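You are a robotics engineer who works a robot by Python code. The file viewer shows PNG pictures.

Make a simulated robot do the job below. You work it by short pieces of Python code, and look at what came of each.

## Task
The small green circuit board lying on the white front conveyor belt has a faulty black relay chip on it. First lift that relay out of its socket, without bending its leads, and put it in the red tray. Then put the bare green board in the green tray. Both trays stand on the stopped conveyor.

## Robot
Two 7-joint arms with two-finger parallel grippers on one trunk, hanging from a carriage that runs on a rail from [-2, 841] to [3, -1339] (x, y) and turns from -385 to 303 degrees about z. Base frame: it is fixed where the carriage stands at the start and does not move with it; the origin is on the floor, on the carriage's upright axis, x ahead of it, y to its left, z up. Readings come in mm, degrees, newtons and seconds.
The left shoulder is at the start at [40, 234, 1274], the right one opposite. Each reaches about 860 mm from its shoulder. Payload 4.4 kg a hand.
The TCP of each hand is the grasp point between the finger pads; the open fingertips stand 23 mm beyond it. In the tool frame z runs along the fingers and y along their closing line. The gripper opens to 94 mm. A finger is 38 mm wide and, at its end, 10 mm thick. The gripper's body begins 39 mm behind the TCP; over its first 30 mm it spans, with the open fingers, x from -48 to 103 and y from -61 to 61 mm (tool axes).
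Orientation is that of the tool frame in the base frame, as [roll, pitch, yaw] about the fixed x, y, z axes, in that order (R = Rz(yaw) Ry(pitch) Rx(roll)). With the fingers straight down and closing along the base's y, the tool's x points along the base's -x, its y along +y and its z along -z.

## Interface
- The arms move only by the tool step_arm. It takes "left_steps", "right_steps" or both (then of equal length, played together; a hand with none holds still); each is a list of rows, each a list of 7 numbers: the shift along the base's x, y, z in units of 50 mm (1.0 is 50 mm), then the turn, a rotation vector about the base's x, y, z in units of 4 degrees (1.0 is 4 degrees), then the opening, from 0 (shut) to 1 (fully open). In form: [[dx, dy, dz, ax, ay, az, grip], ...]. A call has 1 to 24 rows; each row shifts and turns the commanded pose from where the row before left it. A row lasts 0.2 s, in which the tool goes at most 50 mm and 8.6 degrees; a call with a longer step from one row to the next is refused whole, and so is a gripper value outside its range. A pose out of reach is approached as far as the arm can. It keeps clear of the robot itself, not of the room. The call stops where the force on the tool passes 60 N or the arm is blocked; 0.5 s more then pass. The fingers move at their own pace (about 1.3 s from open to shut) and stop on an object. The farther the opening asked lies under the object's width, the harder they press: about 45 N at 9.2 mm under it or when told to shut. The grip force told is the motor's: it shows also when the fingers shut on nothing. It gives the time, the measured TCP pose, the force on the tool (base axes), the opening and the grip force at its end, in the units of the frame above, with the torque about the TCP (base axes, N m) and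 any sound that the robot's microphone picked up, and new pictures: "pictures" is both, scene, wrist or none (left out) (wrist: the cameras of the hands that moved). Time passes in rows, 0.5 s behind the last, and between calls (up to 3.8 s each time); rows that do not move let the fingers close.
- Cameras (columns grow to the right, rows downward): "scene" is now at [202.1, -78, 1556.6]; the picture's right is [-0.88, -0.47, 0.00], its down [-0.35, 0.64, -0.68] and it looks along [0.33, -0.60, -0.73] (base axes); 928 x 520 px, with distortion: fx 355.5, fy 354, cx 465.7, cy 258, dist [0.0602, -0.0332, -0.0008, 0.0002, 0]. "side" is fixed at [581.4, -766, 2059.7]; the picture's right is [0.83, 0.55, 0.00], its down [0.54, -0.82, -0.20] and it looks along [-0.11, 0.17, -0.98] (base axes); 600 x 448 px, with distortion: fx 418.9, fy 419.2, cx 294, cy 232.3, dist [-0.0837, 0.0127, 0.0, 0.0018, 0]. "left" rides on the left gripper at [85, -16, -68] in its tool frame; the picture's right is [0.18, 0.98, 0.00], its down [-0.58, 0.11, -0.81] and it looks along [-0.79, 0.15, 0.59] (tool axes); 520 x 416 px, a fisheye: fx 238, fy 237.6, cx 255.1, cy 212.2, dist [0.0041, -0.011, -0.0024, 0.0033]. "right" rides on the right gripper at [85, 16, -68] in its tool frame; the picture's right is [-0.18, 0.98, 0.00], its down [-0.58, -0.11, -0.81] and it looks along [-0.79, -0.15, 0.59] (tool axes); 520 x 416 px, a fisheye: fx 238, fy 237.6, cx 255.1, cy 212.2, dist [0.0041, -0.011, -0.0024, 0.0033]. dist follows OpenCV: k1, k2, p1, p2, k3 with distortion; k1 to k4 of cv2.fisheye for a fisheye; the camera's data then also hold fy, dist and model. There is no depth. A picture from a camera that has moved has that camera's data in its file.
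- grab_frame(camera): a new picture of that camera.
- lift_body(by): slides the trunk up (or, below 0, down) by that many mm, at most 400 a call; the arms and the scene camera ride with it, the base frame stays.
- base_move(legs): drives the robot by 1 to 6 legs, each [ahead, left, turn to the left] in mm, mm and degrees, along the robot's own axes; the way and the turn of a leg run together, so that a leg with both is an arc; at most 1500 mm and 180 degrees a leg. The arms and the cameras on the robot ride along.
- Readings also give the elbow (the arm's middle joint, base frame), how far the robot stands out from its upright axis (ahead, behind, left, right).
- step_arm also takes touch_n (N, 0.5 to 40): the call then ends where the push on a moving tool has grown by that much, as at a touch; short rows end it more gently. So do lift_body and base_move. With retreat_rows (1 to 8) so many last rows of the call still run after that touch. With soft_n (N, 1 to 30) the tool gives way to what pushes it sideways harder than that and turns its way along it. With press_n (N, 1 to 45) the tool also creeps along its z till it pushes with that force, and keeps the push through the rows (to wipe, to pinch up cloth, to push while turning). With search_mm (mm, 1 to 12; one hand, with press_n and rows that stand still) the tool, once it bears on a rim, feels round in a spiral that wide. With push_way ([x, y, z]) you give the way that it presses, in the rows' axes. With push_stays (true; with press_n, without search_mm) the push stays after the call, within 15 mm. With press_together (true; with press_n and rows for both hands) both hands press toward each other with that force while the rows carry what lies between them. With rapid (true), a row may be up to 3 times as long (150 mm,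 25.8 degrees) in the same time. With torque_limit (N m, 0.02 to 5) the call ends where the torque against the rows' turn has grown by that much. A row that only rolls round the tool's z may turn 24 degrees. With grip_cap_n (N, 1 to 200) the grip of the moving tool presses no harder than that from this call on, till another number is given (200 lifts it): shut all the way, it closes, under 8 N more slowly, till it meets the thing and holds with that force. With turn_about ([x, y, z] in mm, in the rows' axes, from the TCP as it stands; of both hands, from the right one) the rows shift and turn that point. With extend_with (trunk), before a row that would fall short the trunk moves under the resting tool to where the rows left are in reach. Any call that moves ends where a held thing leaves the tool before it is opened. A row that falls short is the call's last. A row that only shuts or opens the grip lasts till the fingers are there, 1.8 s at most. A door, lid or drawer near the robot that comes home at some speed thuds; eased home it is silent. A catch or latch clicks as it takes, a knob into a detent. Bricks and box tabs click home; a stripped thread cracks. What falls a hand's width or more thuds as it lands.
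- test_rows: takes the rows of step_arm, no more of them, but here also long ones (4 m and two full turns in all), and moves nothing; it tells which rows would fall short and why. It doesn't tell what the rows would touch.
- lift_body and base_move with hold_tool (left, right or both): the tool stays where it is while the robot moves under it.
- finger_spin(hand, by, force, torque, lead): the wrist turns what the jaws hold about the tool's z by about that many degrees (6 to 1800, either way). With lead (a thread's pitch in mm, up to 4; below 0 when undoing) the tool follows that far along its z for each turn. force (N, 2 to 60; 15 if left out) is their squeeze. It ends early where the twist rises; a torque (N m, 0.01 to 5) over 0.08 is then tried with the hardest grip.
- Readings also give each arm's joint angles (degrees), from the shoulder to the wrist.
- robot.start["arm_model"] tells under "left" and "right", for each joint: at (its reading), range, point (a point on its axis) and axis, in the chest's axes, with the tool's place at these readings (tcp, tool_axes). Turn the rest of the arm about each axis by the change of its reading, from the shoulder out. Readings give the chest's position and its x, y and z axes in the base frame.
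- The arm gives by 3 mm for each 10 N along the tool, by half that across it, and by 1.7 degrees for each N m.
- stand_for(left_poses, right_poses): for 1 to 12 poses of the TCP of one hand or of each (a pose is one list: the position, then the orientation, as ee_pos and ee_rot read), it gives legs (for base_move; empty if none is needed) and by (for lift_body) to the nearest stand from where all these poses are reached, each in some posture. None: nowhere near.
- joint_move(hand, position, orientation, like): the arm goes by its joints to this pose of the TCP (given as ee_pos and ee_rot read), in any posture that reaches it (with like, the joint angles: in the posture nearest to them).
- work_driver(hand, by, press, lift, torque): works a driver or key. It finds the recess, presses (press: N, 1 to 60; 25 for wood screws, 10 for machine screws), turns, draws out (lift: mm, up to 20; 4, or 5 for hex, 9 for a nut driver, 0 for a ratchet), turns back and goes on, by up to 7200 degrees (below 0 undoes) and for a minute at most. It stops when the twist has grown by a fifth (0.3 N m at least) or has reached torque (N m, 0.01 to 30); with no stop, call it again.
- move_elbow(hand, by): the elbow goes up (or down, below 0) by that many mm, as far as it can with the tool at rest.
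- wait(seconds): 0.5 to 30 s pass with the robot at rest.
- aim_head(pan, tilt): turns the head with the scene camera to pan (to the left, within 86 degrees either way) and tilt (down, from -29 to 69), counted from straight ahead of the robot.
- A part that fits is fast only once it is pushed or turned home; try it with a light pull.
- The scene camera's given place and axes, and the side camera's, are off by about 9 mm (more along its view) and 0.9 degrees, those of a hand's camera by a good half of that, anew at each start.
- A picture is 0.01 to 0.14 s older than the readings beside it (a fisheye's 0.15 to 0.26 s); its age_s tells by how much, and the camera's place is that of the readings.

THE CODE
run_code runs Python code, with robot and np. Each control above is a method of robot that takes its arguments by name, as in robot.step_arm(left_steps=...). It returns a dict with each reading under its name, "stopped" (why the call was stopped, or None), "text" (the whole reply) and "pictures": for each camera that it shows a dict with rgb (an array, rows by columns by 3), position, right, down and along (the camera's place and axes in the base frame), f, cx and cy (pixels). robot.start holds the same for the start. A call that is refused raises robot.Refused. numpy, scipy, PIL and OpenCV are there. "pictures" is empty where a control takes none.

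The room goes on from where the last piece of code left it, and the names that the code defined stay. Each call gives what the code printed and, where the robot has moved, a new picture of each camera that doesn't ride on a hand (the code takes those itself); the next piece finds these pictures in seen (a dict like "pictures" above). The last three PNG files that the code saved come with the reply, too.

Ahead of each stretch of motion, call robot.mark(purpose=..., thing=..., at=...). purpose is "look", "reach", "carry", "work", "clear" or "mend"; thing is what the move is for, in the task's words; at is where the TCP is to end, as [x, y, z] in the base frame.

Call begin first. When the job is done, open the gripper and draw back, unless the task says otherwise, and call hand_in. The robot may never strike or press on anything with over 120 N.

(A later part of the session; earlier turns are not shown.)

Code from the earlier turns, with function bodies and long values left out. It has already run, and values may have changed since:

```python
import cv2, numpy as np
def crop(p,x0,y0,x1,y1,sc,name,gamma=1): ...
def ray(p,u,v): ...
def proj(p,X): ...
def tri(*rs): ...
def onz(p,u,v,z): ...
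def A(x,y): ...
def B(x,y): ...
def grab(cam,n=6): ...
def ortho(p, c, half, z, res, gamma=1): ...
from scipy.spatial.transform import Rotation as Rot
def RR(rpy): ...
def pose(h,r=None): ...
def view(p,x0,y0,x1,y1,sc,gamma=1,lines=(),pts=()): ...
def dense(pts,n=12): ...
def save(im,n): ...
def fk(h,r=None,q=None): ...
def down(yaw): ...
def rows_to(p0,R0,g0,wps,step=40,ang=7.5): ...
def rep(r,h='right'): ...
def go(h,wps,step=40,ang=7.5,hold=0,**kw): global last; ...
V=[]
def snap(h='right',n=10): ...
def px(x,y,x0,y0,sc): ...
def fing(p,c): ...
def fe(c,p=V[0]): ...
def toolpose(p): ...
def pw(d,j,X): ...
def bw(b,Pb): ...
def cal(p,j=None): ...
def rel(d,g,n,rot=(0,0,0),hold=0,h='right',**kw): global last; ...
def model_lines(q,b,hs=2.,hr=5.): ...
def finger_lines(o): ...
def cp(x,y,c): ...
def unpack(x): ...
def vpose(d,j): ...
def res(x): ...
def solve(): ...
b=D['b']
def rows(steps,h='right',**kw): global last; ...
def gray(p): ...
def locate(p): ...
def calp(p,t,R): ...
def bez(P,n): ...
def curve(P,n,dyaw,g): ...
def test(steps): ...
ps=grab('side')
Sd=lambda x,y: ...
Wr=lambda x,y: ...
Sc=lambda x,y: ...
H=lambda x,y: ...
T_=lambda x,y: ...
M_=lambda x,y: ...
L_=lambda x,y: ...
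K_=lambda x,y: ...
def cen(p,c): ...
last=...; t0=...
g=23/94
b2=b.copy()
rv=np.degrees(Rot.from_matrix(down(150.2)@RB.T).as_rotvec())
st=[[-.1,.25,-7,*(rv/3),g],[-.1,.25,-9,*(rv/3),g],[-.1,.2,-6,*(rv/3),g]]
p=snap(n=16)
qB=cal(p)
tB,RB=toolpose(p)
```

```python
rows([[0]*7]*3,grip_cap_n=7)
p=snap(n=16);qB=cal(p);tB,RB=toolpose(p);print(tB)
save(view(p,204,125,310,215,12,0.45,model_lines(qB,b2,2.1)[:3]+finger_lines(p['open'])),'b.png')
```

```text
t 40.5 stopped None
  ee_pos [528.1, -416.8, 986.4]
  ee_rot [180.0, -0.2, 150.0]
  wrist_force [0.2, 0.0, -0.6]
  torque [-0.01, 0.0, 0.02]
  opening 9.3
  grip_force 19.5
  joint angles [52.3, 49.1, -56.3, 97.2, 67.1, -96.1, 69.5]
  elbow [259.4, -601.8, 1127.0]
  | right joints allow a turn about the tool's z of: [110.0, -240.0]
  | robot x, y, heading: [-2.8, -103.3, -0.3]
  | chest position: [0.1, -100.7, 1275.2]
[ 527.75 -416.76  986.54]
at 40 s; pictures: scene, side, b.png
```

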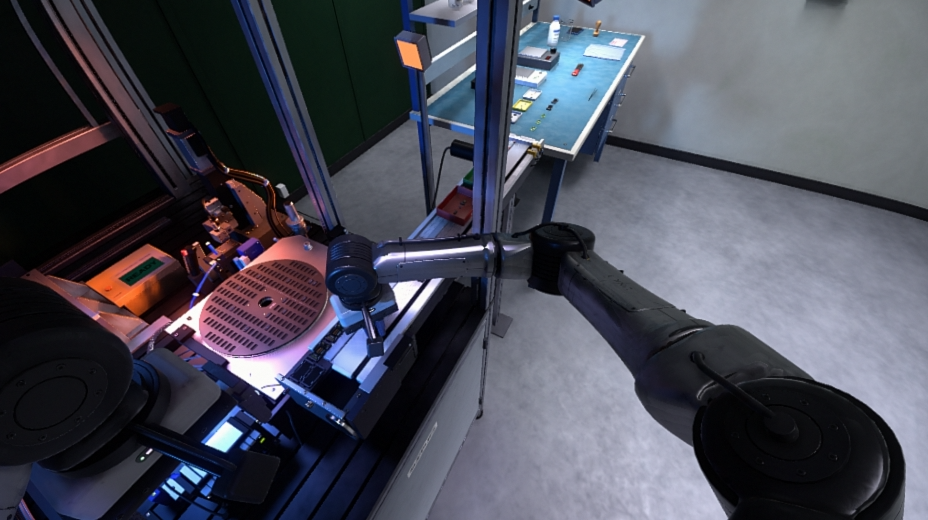

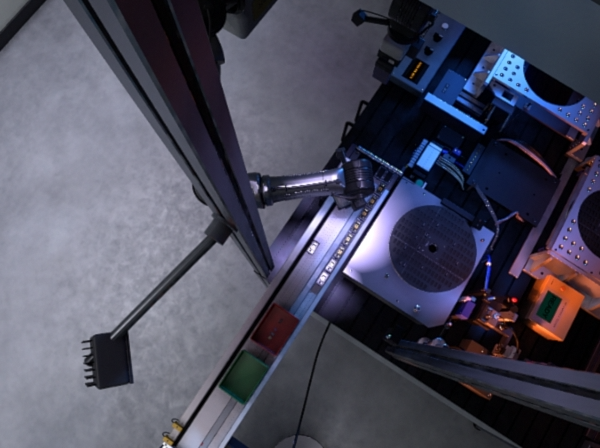

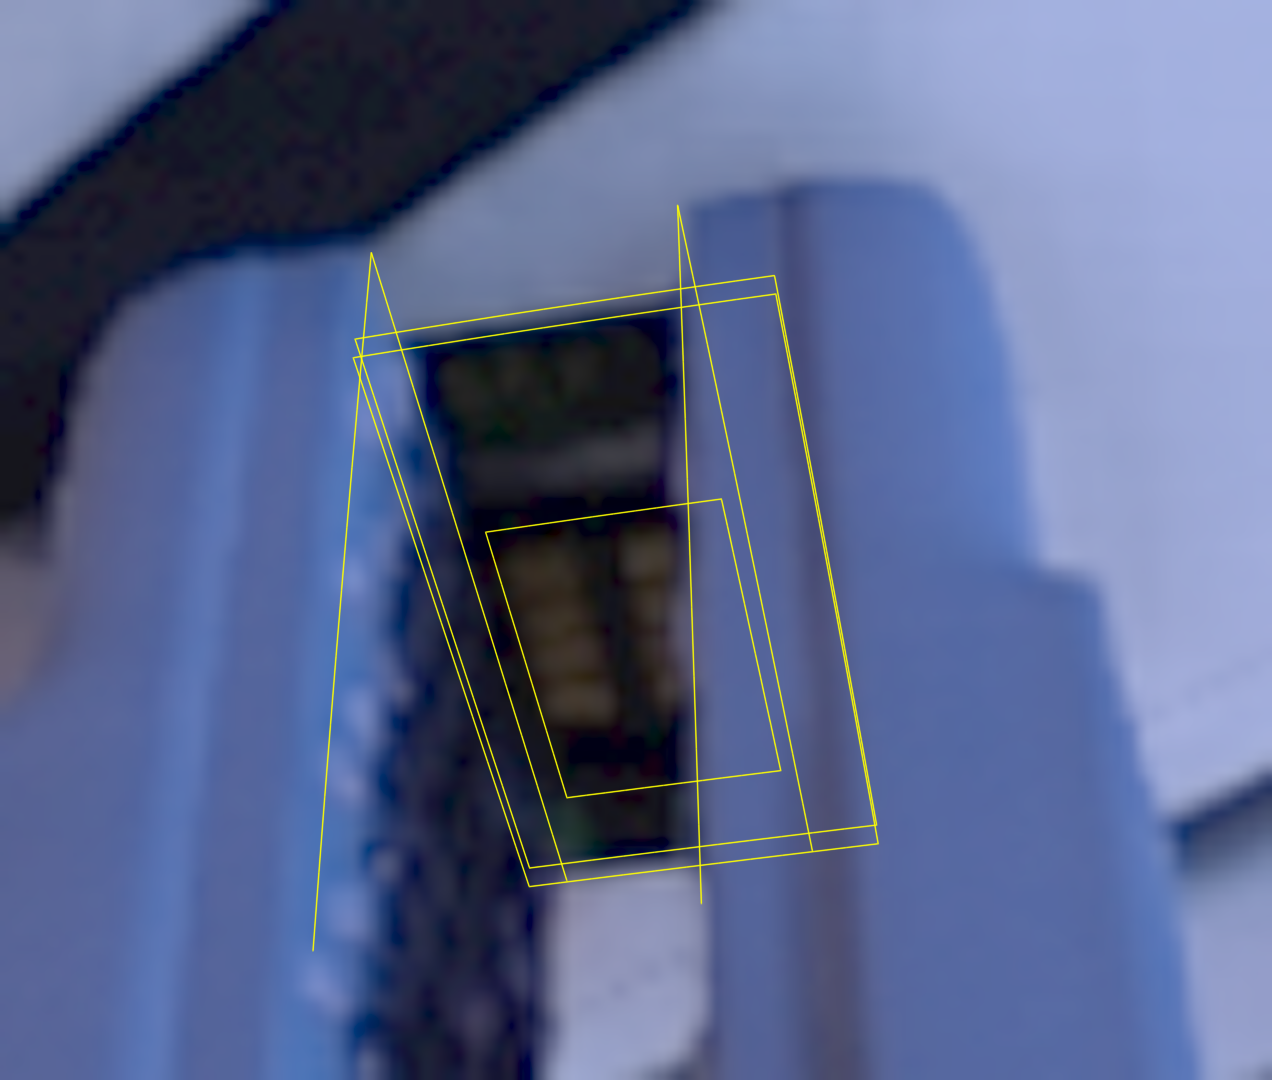

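```python
pG=p
robot.mark(purpose='carry',thing='green circuit board',at=[290,-495,1075])
rows([[0,0,z,0,0,0,0] for z in (1.5,3,5,6,5)]+[[0]*7]*2)
p=snap(n=16)
save(view(p,0,0,520,416,2,0.7),'a.png')
save(np.hstack([view(z,214,130,294,210,9,0.45) for z in (pG,p)]),'b.png')
```

```text
t 41.9 stopped None
  ee_pos [527.6, -417.5, 1006.4]
  ee_rot [180.0, -0.2, 150.0]
  wrist_force [0.0, 0.4, -0.5]
  torque [0.0, 0.0, -0.02]
  opening 9.1
  grip_force 19.4
  joint angles [53.8, 49.4, -55.4, 98.4, 68.4, -98.3, 70.1]
  elbow [262.8, -603.4, 1132.8]
  | right joints allow a turn about the tool's z of: [110.0, -240.0]
  | robot x, y, heading: [-2.8, -103.3, -0.3]
  | chest position: [-0.0, -100.7, 1275.2]
at 42 s; pictures: scene, side, a.png, b.png
```

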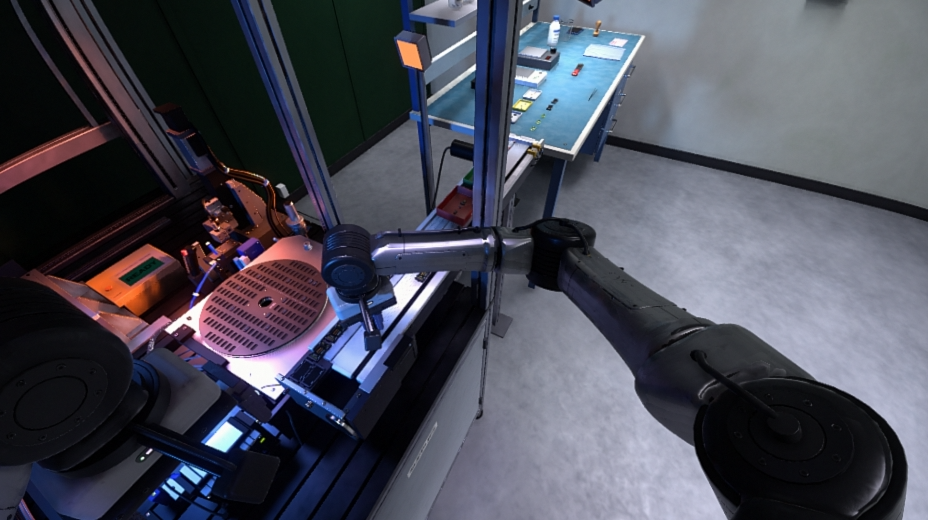

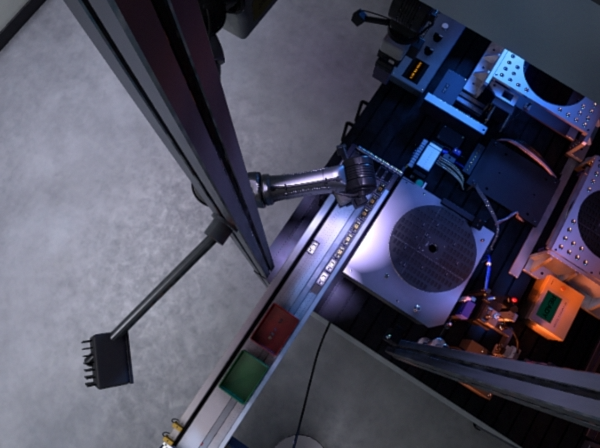

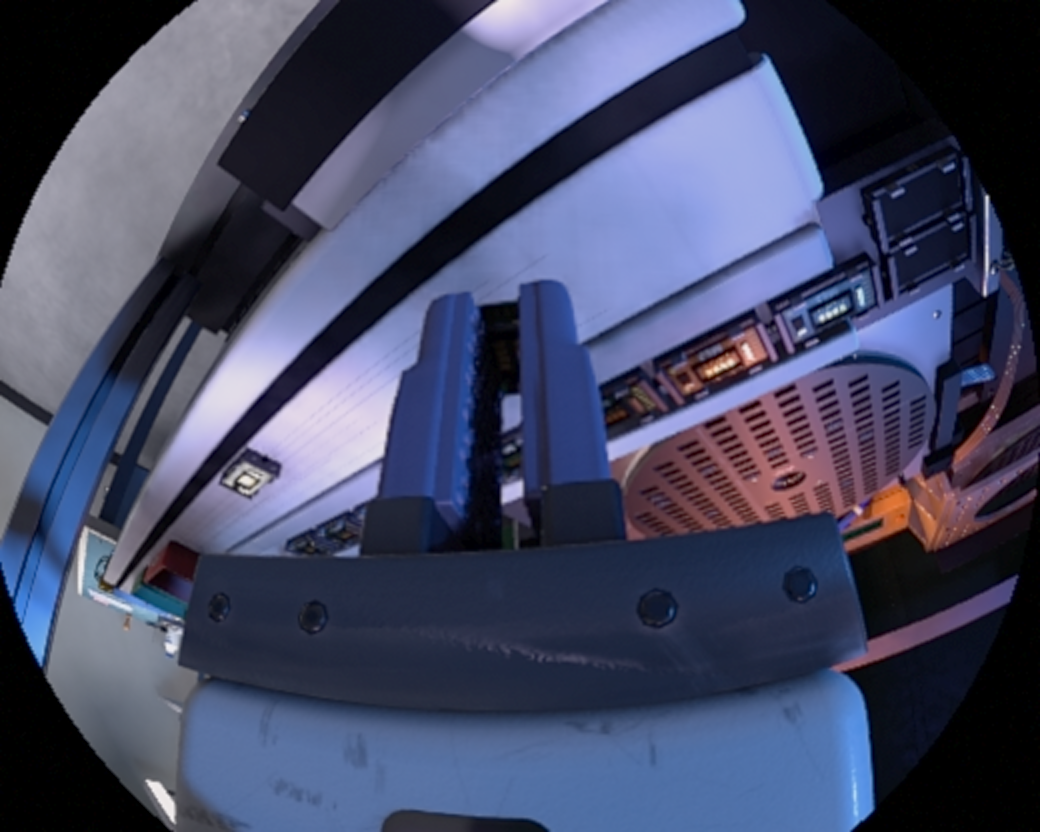

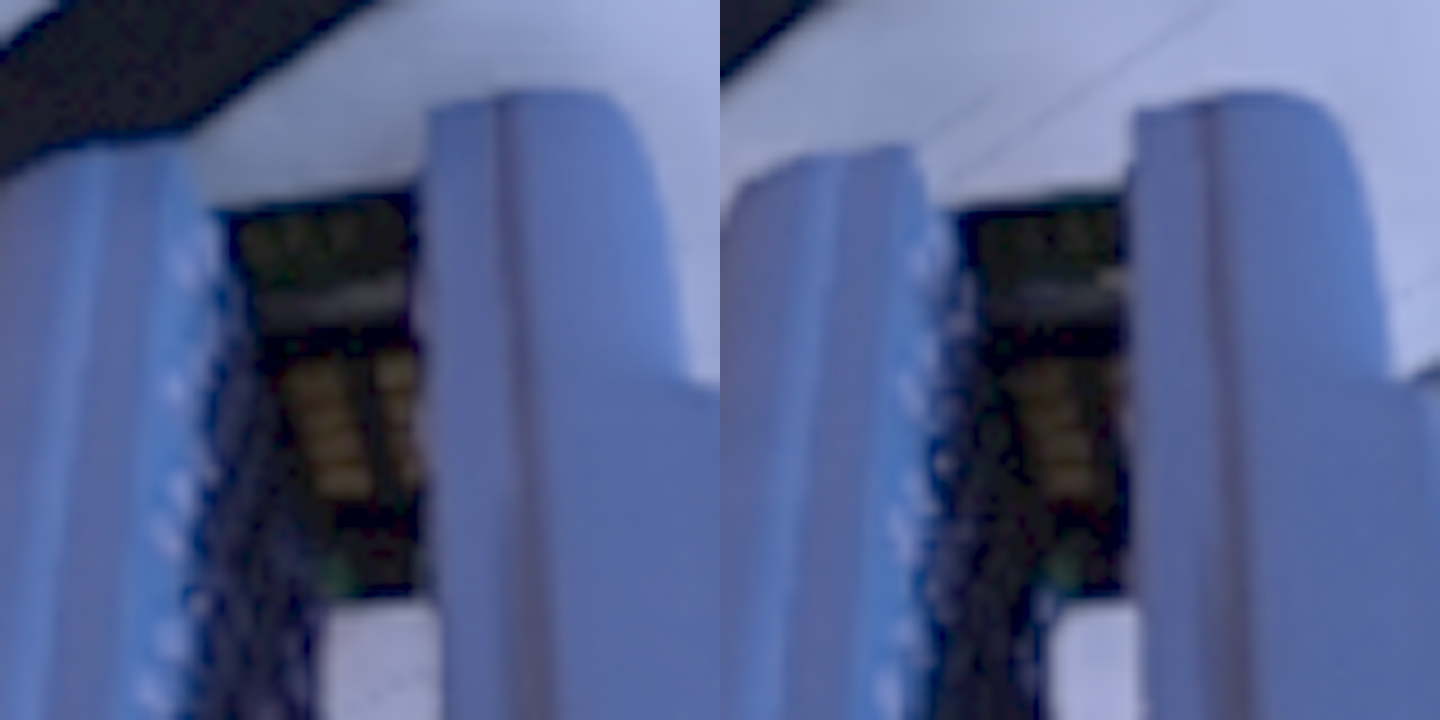

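```python
t0=pose('right')[0]
st=curve([t0,t0+[0,0,55],[440,-435,1070],[292,-497,1070]],11,0,0)
test(st)
robot.mark(purpose='carry',thing='green circuit board',at=[294,-862,1070])
rows(st)
if last['stopped'] is None and last['right_ee_pos'][0]<305 and last['right_opening']>8:
    last=robot.base_move(legs=[[0,-365,0]]);rep(last)
    t0=pose('right')[0]
    st=curve([t0,[430,-915,1068],[550,-948,1065],[555,-949,1028]],11,0,0)
    test(st)
p=snap(n=8);save(view(p,0,0,520,416,2,0.6),'a.png')
```

```text
every row is in reach
t 44.5 stopped None
  ee_pos [291.8, -495.9, 1071.0]
  ee_rot [179.9, -0.2, 150.1]
  wrist_force [0.6, 0.1, 0.5]
  torque [-0.01, 0.01, -0.02]
  opening 9.1
  grip_force 19.0
  joint angles [37.2, 94.3, -48.4, 139.9, 83.8, -80.3, 77.3]
  elbow [52.4, -709.4, 1293.5]
  | right joints allow a turn about the tool's z of: [90.0, -250.0]
  | robot x, y, heading: [-2.8, -103.3, -0.3]
  | chest position: [-0.1, -100.8, 1275.1]
t 47.2 stopped None
  ee_pos [293.2, -846.4, 1071.0]
  ee_rot [179.9, -0.2, 150.1]
  wrist_force [-1.5, -0.2, -0.6]
  torque [-0.02, 0.03, -0.02]
  opening 9.1
  grip_force 18.5
  joint angles [37.3, 94.2, -48.4, 139.9, 83.9, -80.5, 77.3]
  elbow [52.9, -1065.4, 1289.7]
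  | robot x, y, heading: [-1.1, -453.1, -0.3]
  | chest position: [1.0, -452.6, 1276.1]
every row is in reach
at 47 s; pictures: scene, side, a.png
```

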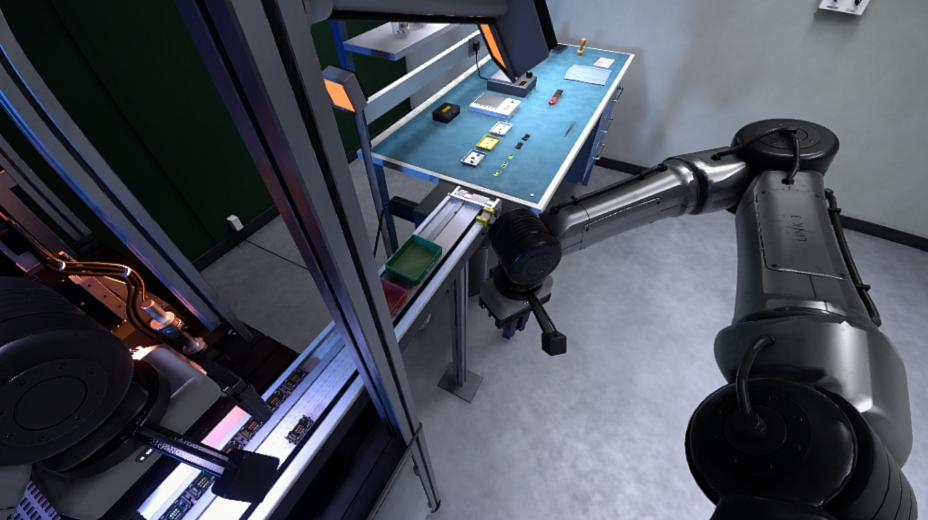

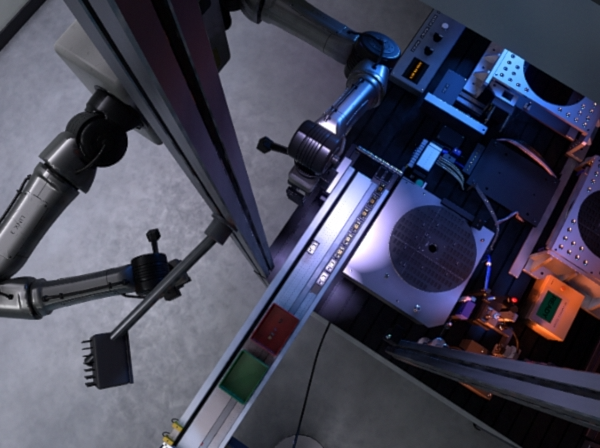

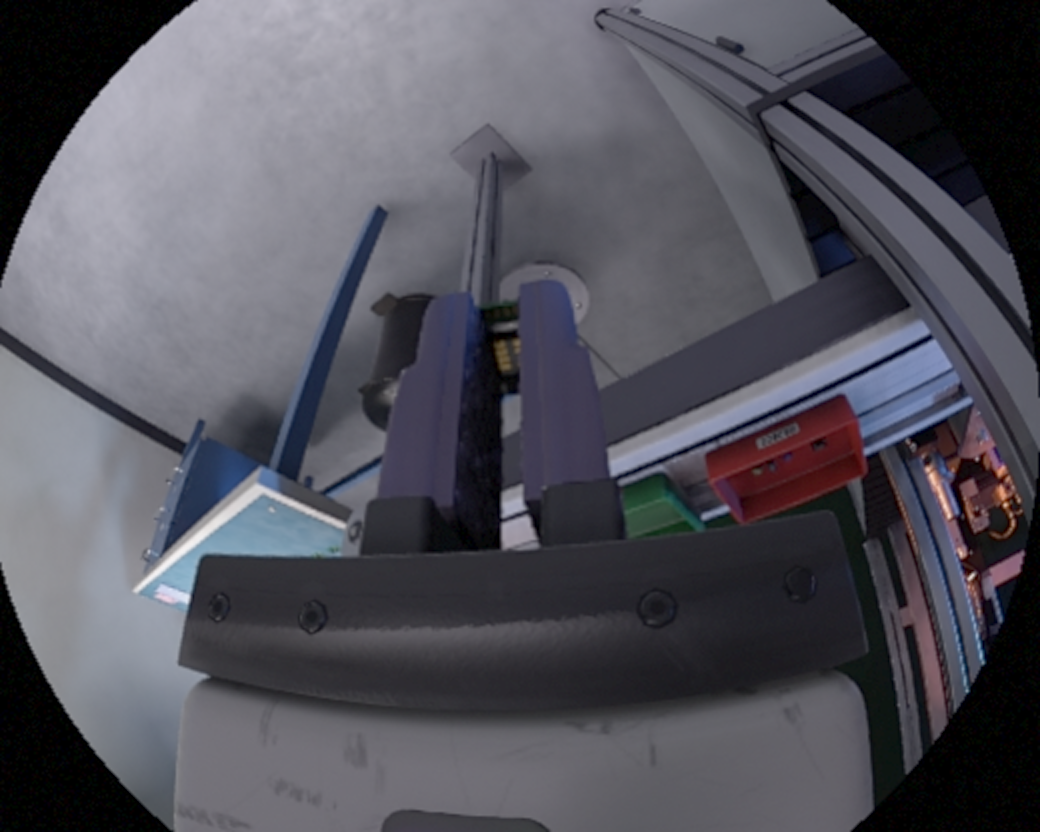

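```python
robot.mark(purpose='carry',thing='green circuit board',at=[555,-949,995])
rows(st+[[0]*7]*2)
p=snap(n=12);q=cal(p);tG,RG=toolpose(p);print(tG)
save(view(p,0,0,520,416,2,0.6),'a.png')
im=np.ascontiguousarray(ortho(q,(557,-950),100,990,0.2,0.55))
fp=np.array([[19,22,0],[19,-22,0],[-19,-22,0],[-19,22,0]])@RG.T+tG
cv2.polylines(im,[np.round(np.c_[500-(fp[:,1]+950)/.2,500-(fp[:,0]-557)/.2]).astype(np.int32)],True,(255,255,0),1)
save(im,'b.png')
```

```text
t 49.9 stopped None
  ee_pos [554.8, -949.1, 1027.9]
  ee_rot [179.9, -0.3, 150.1]
  wrist_force [-0.6, -0.3, 0.0]
  torque [-0.01, -0.01, 0.0]
  opening 9.1
  grip_force 18.9
  joint angles [53.7, 57.2, -46.7, 78.2, 69.4, -97.2, 42.2]
  elbow [231.2, -991.2, 1160.9]
  | right joints allow a turn about the tool's z of: [130.0, -210.0]
  | robot x, y, heading: [-1.1, -453.4, -0.3]
  | chest position: [1.3, -453.0, 1276.1]
[ 554.52 -949.62 1028.  ]
at 50 s; pictures: scene, side, a.png, b.png
```

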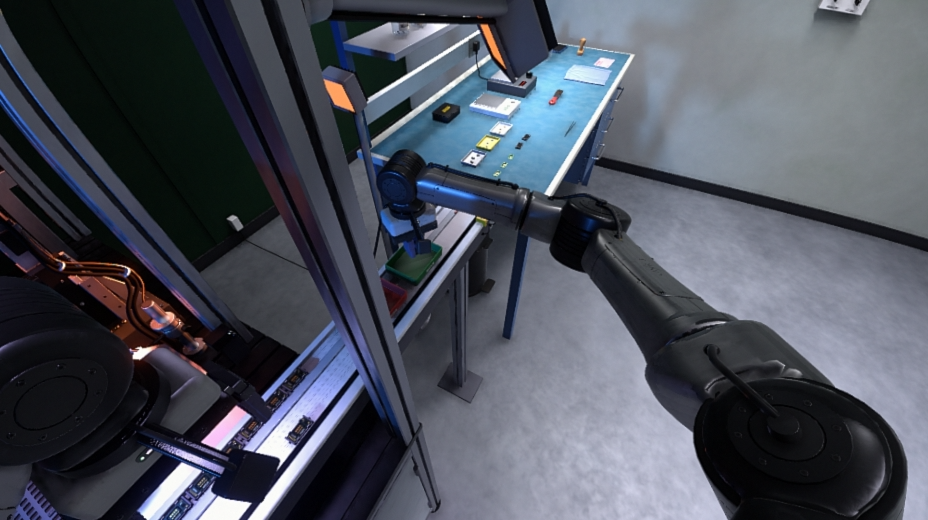

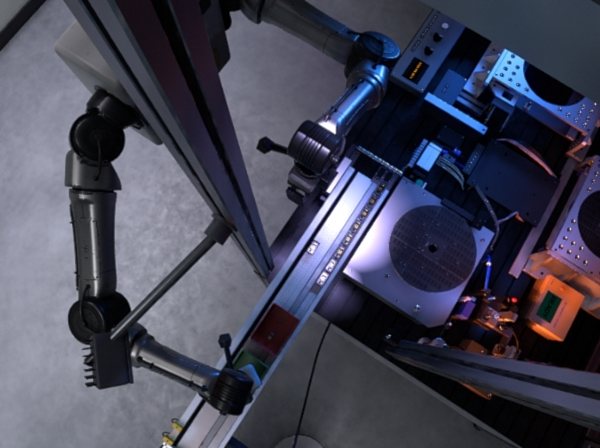

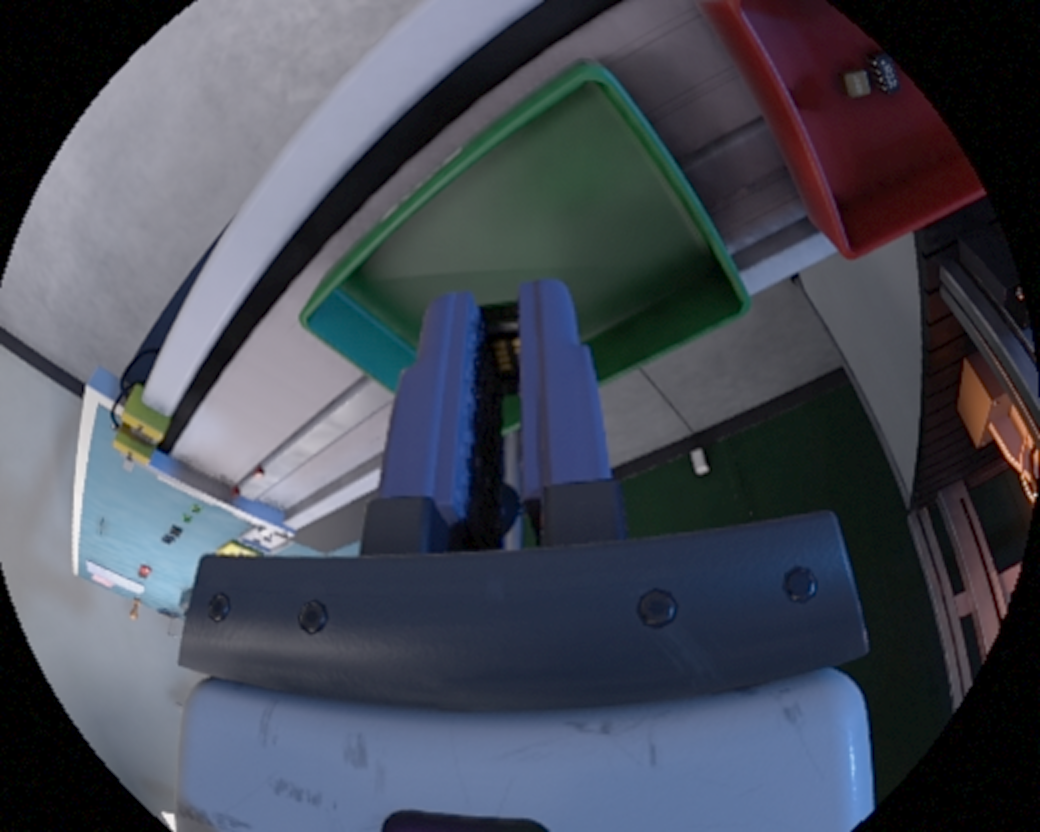

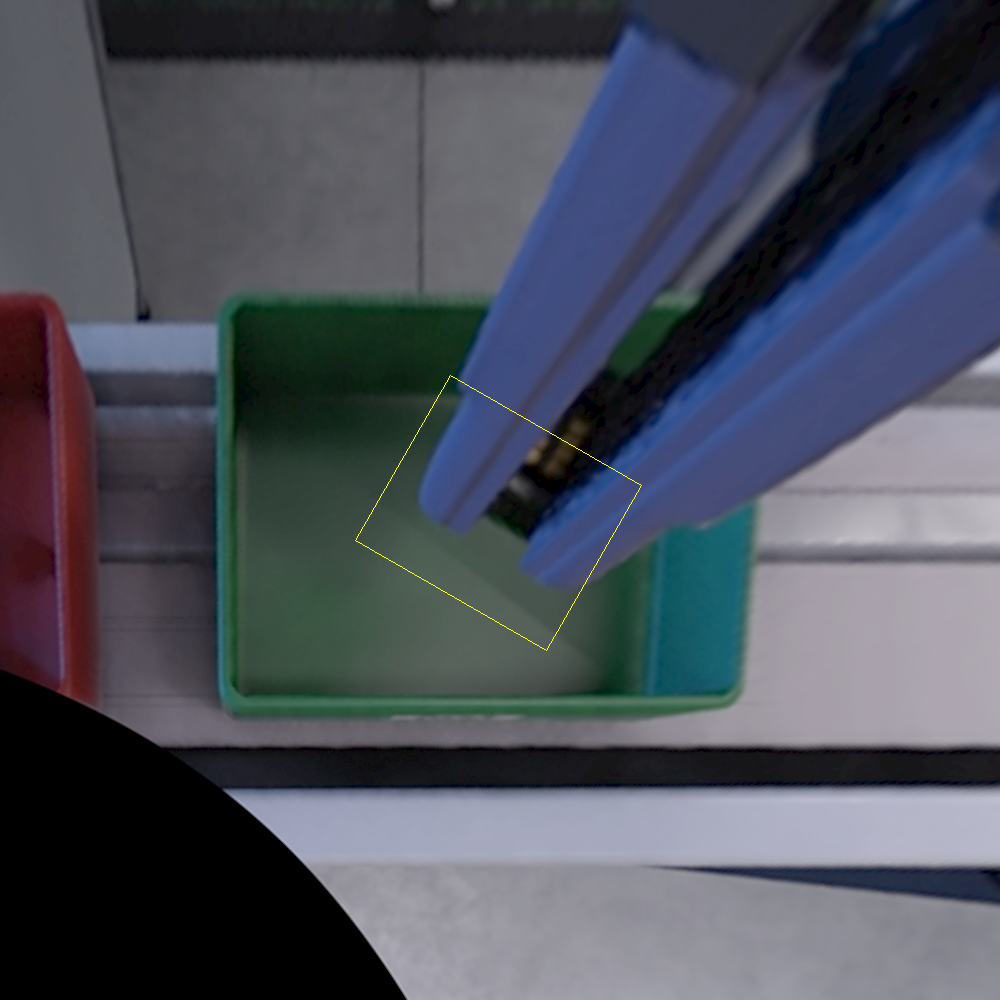

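```python
rows([[0,.7,-9,0,0,0,0],[0,.7,-10,0,0,0,0],[0,.6,-7,0,0,0,0],[0,0,-2.5,0,0,0,0],[0,0,-1.5,0,0,0,0]]+[[0,0,-.9,0,0,0,0]]*9,touch_n=2.0)
p=snap(n=12);q=cal(p);print(toolpose(p)[0])
save(view(p,0,0,520,416,2,0.6),'a.png')
save(np.hstack([view(z,214,130,294,210,9,0.45) for z in (V[-2],p)]),'b.png')
```

```text
t 53.2 stopped stopped in row 12 (right hand): the force on the tool changed by as much as was asked; the commanded pose now lies on the row's line, as far along as the tool got
  ee_pos [556.3, -948.3, 994.9]
  ee_rot [179.9, -0.2, 150.1]
  wrist_force [0.0, 0.4, 0.6]
  torque [0.0, 0.02, -0.02]
  opening 9.1
  grip_force 18.4
  joint angles [52.2, 56.7, -49.3, 76.5, 69.2, -92.8, 41.9]
  elbow [228.7, -991.3, 1150.6]
  | right joints allow a turn about the tool's z of: [150.0, -210.0]
  | robot x, y, heading: [-1.1, -453.4, -0.3]
  | chest position: [1.3, -453.8, 1273.9]
  | stopped in row 12 (right hand): the force on the tool changed by as much as was asked; the commanded pose now lies on the row's line, as far along as the tool got
[ 556.26 -948.48  994.83]
at 53 s; pictures: scene, side, a.png, b.png
```

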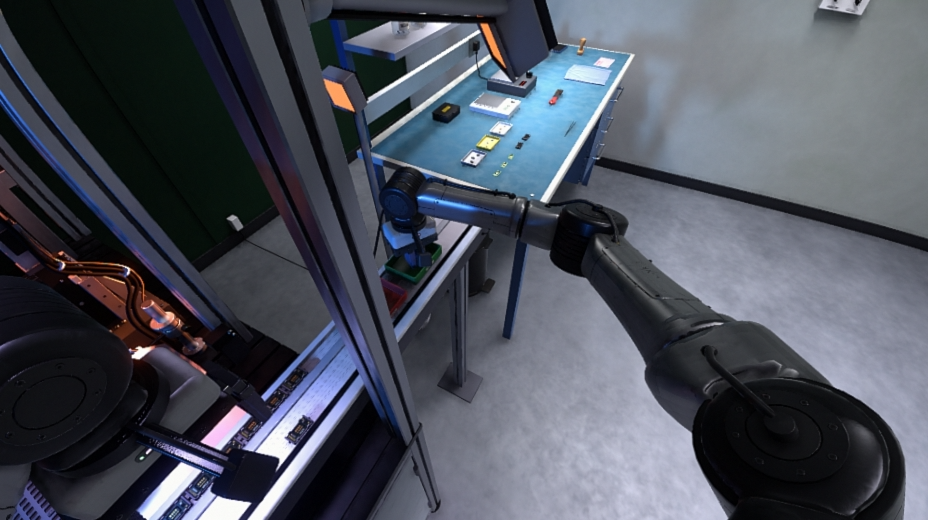

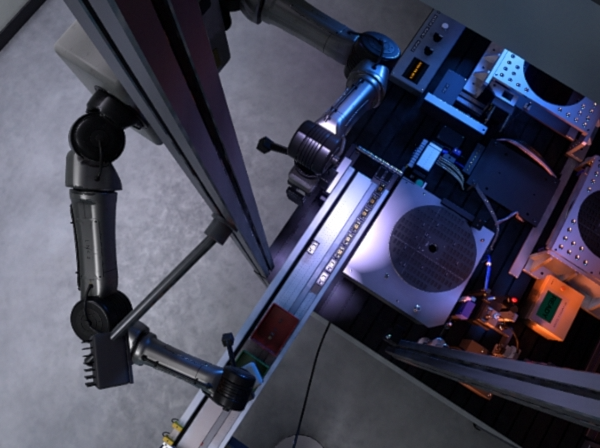

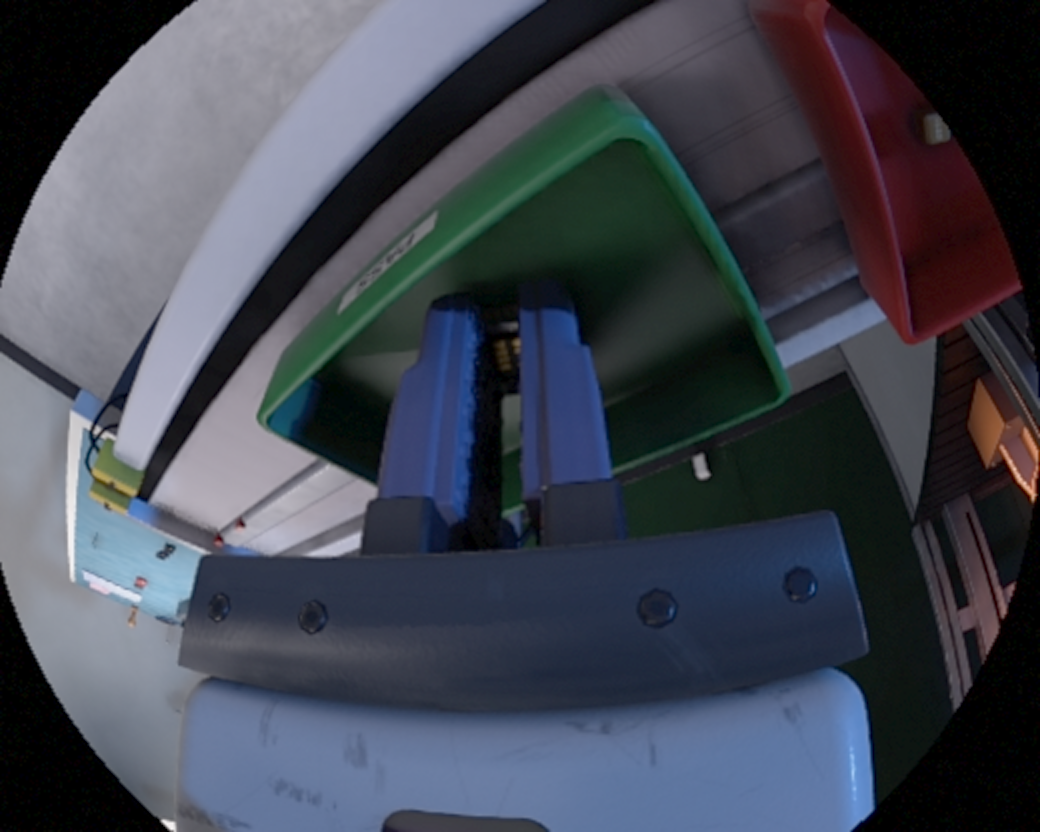

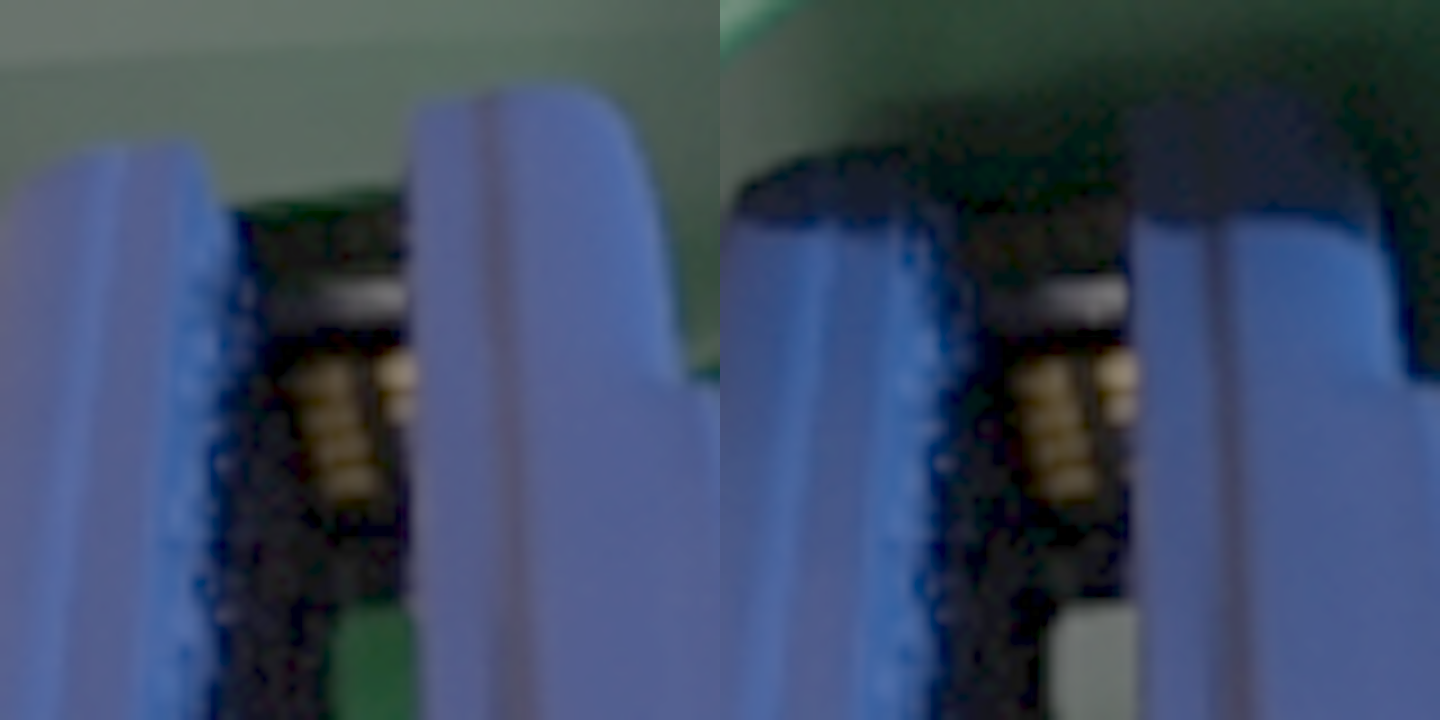

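```python
g=19/94
t0=pose('right')[0];t1=t0+[0,0,40]
st=[[0]*6+[g],[0]*6+[g],[0,0,6,0,0,0,g],[0,0,14,0,0,0,g],[0,0,20,0,0,0,g]]+curve([t1,t1+[0,0,35],[510,-935,1078],[450,-920,1078]],6,0,1)+[[0]*6+[1]]
test(st)
robot.mark(purpose='clear',thing='green circuit board',at=[450,-920,1078])
rows(st)
p=snap(n=12)
save(view(p,0,0,520,416,2,0.6),'a.png')
ps2=grab('side',10)
save(np.hstack([view(z,205,290,315,415,7,0.5) for z in (ps,ps2)]),'b.png')
q=cal(p);o=[]
for X in ([559,-950,971],[557,-823,973]):
    u,v=proj(q,X)[0].astype(int);o.append(view(p,u-30,v-30,u+30,v+30,12,0.5))
save(np.hstack(o),'c.png')
```

```text
every row is in reach
t 56.1 stopped None
  ee_pos [448.5, -920.4, 1077.4]
  ee_rot [179.9, 0.2, 150.1]
  wrist_force [0.0, 0.8, 0.9]
  torque [-0.02, -0.03, -0.01]
  opening 93.9
  grip_force 0.1
  joint angles [45.8, 73.7, -42.8, 106.6, 80.3, -97.0, 57.2]
  elbow [146.1, -1041.3, 1204.5]
  | right joints allow a turn about the tool's z of: [110.0, -230.0]
  | robot x, y, heading: [-1.1, -453.4, -0.3]
  | chest position: [1.5, -453.8, 1273.9]
at 56 s; pictures: scene, side, a.png, b.png, c.png
```

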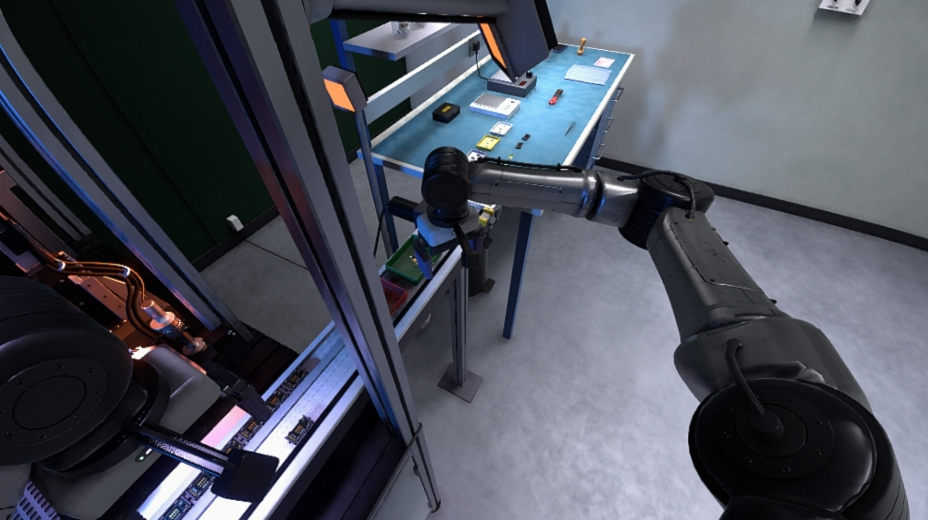

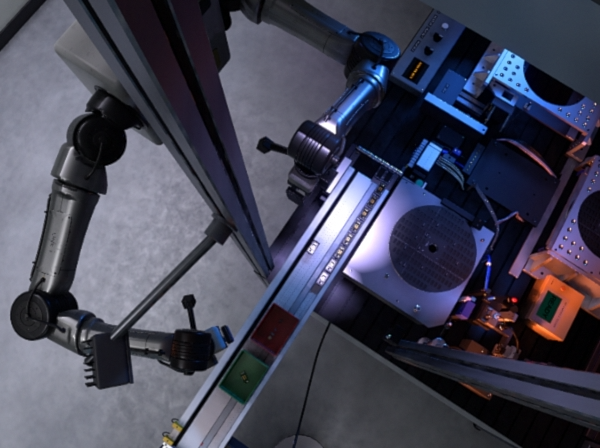

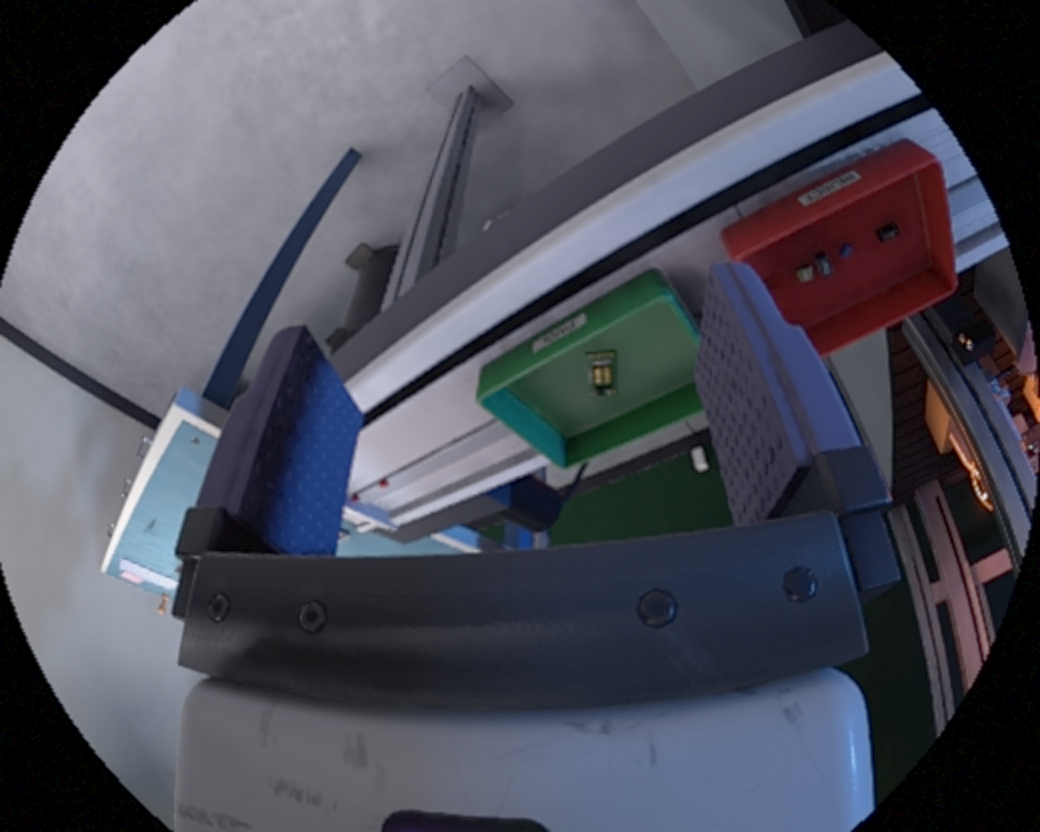

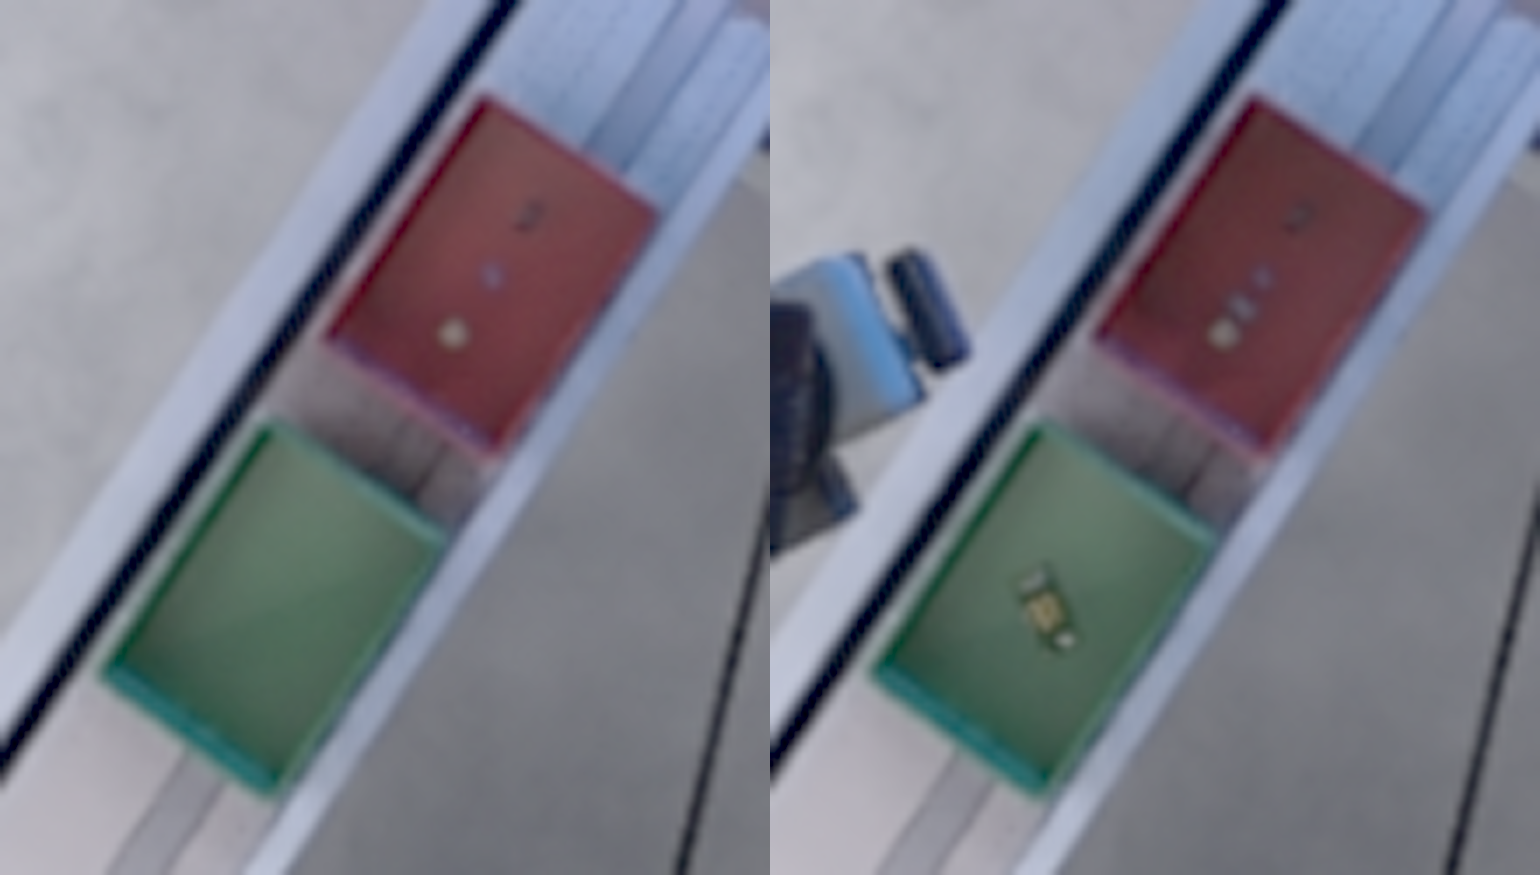

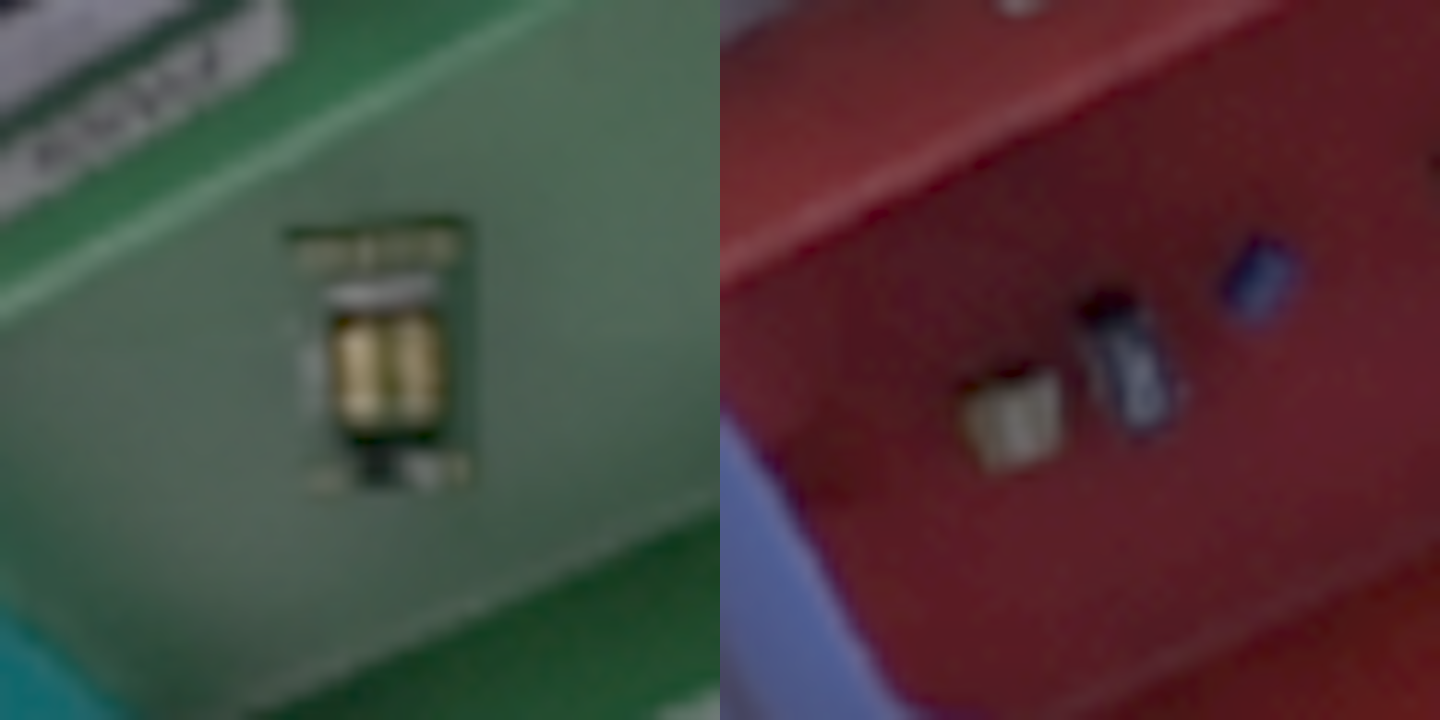

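Request:
hand_in()

```text
Handed in.
```

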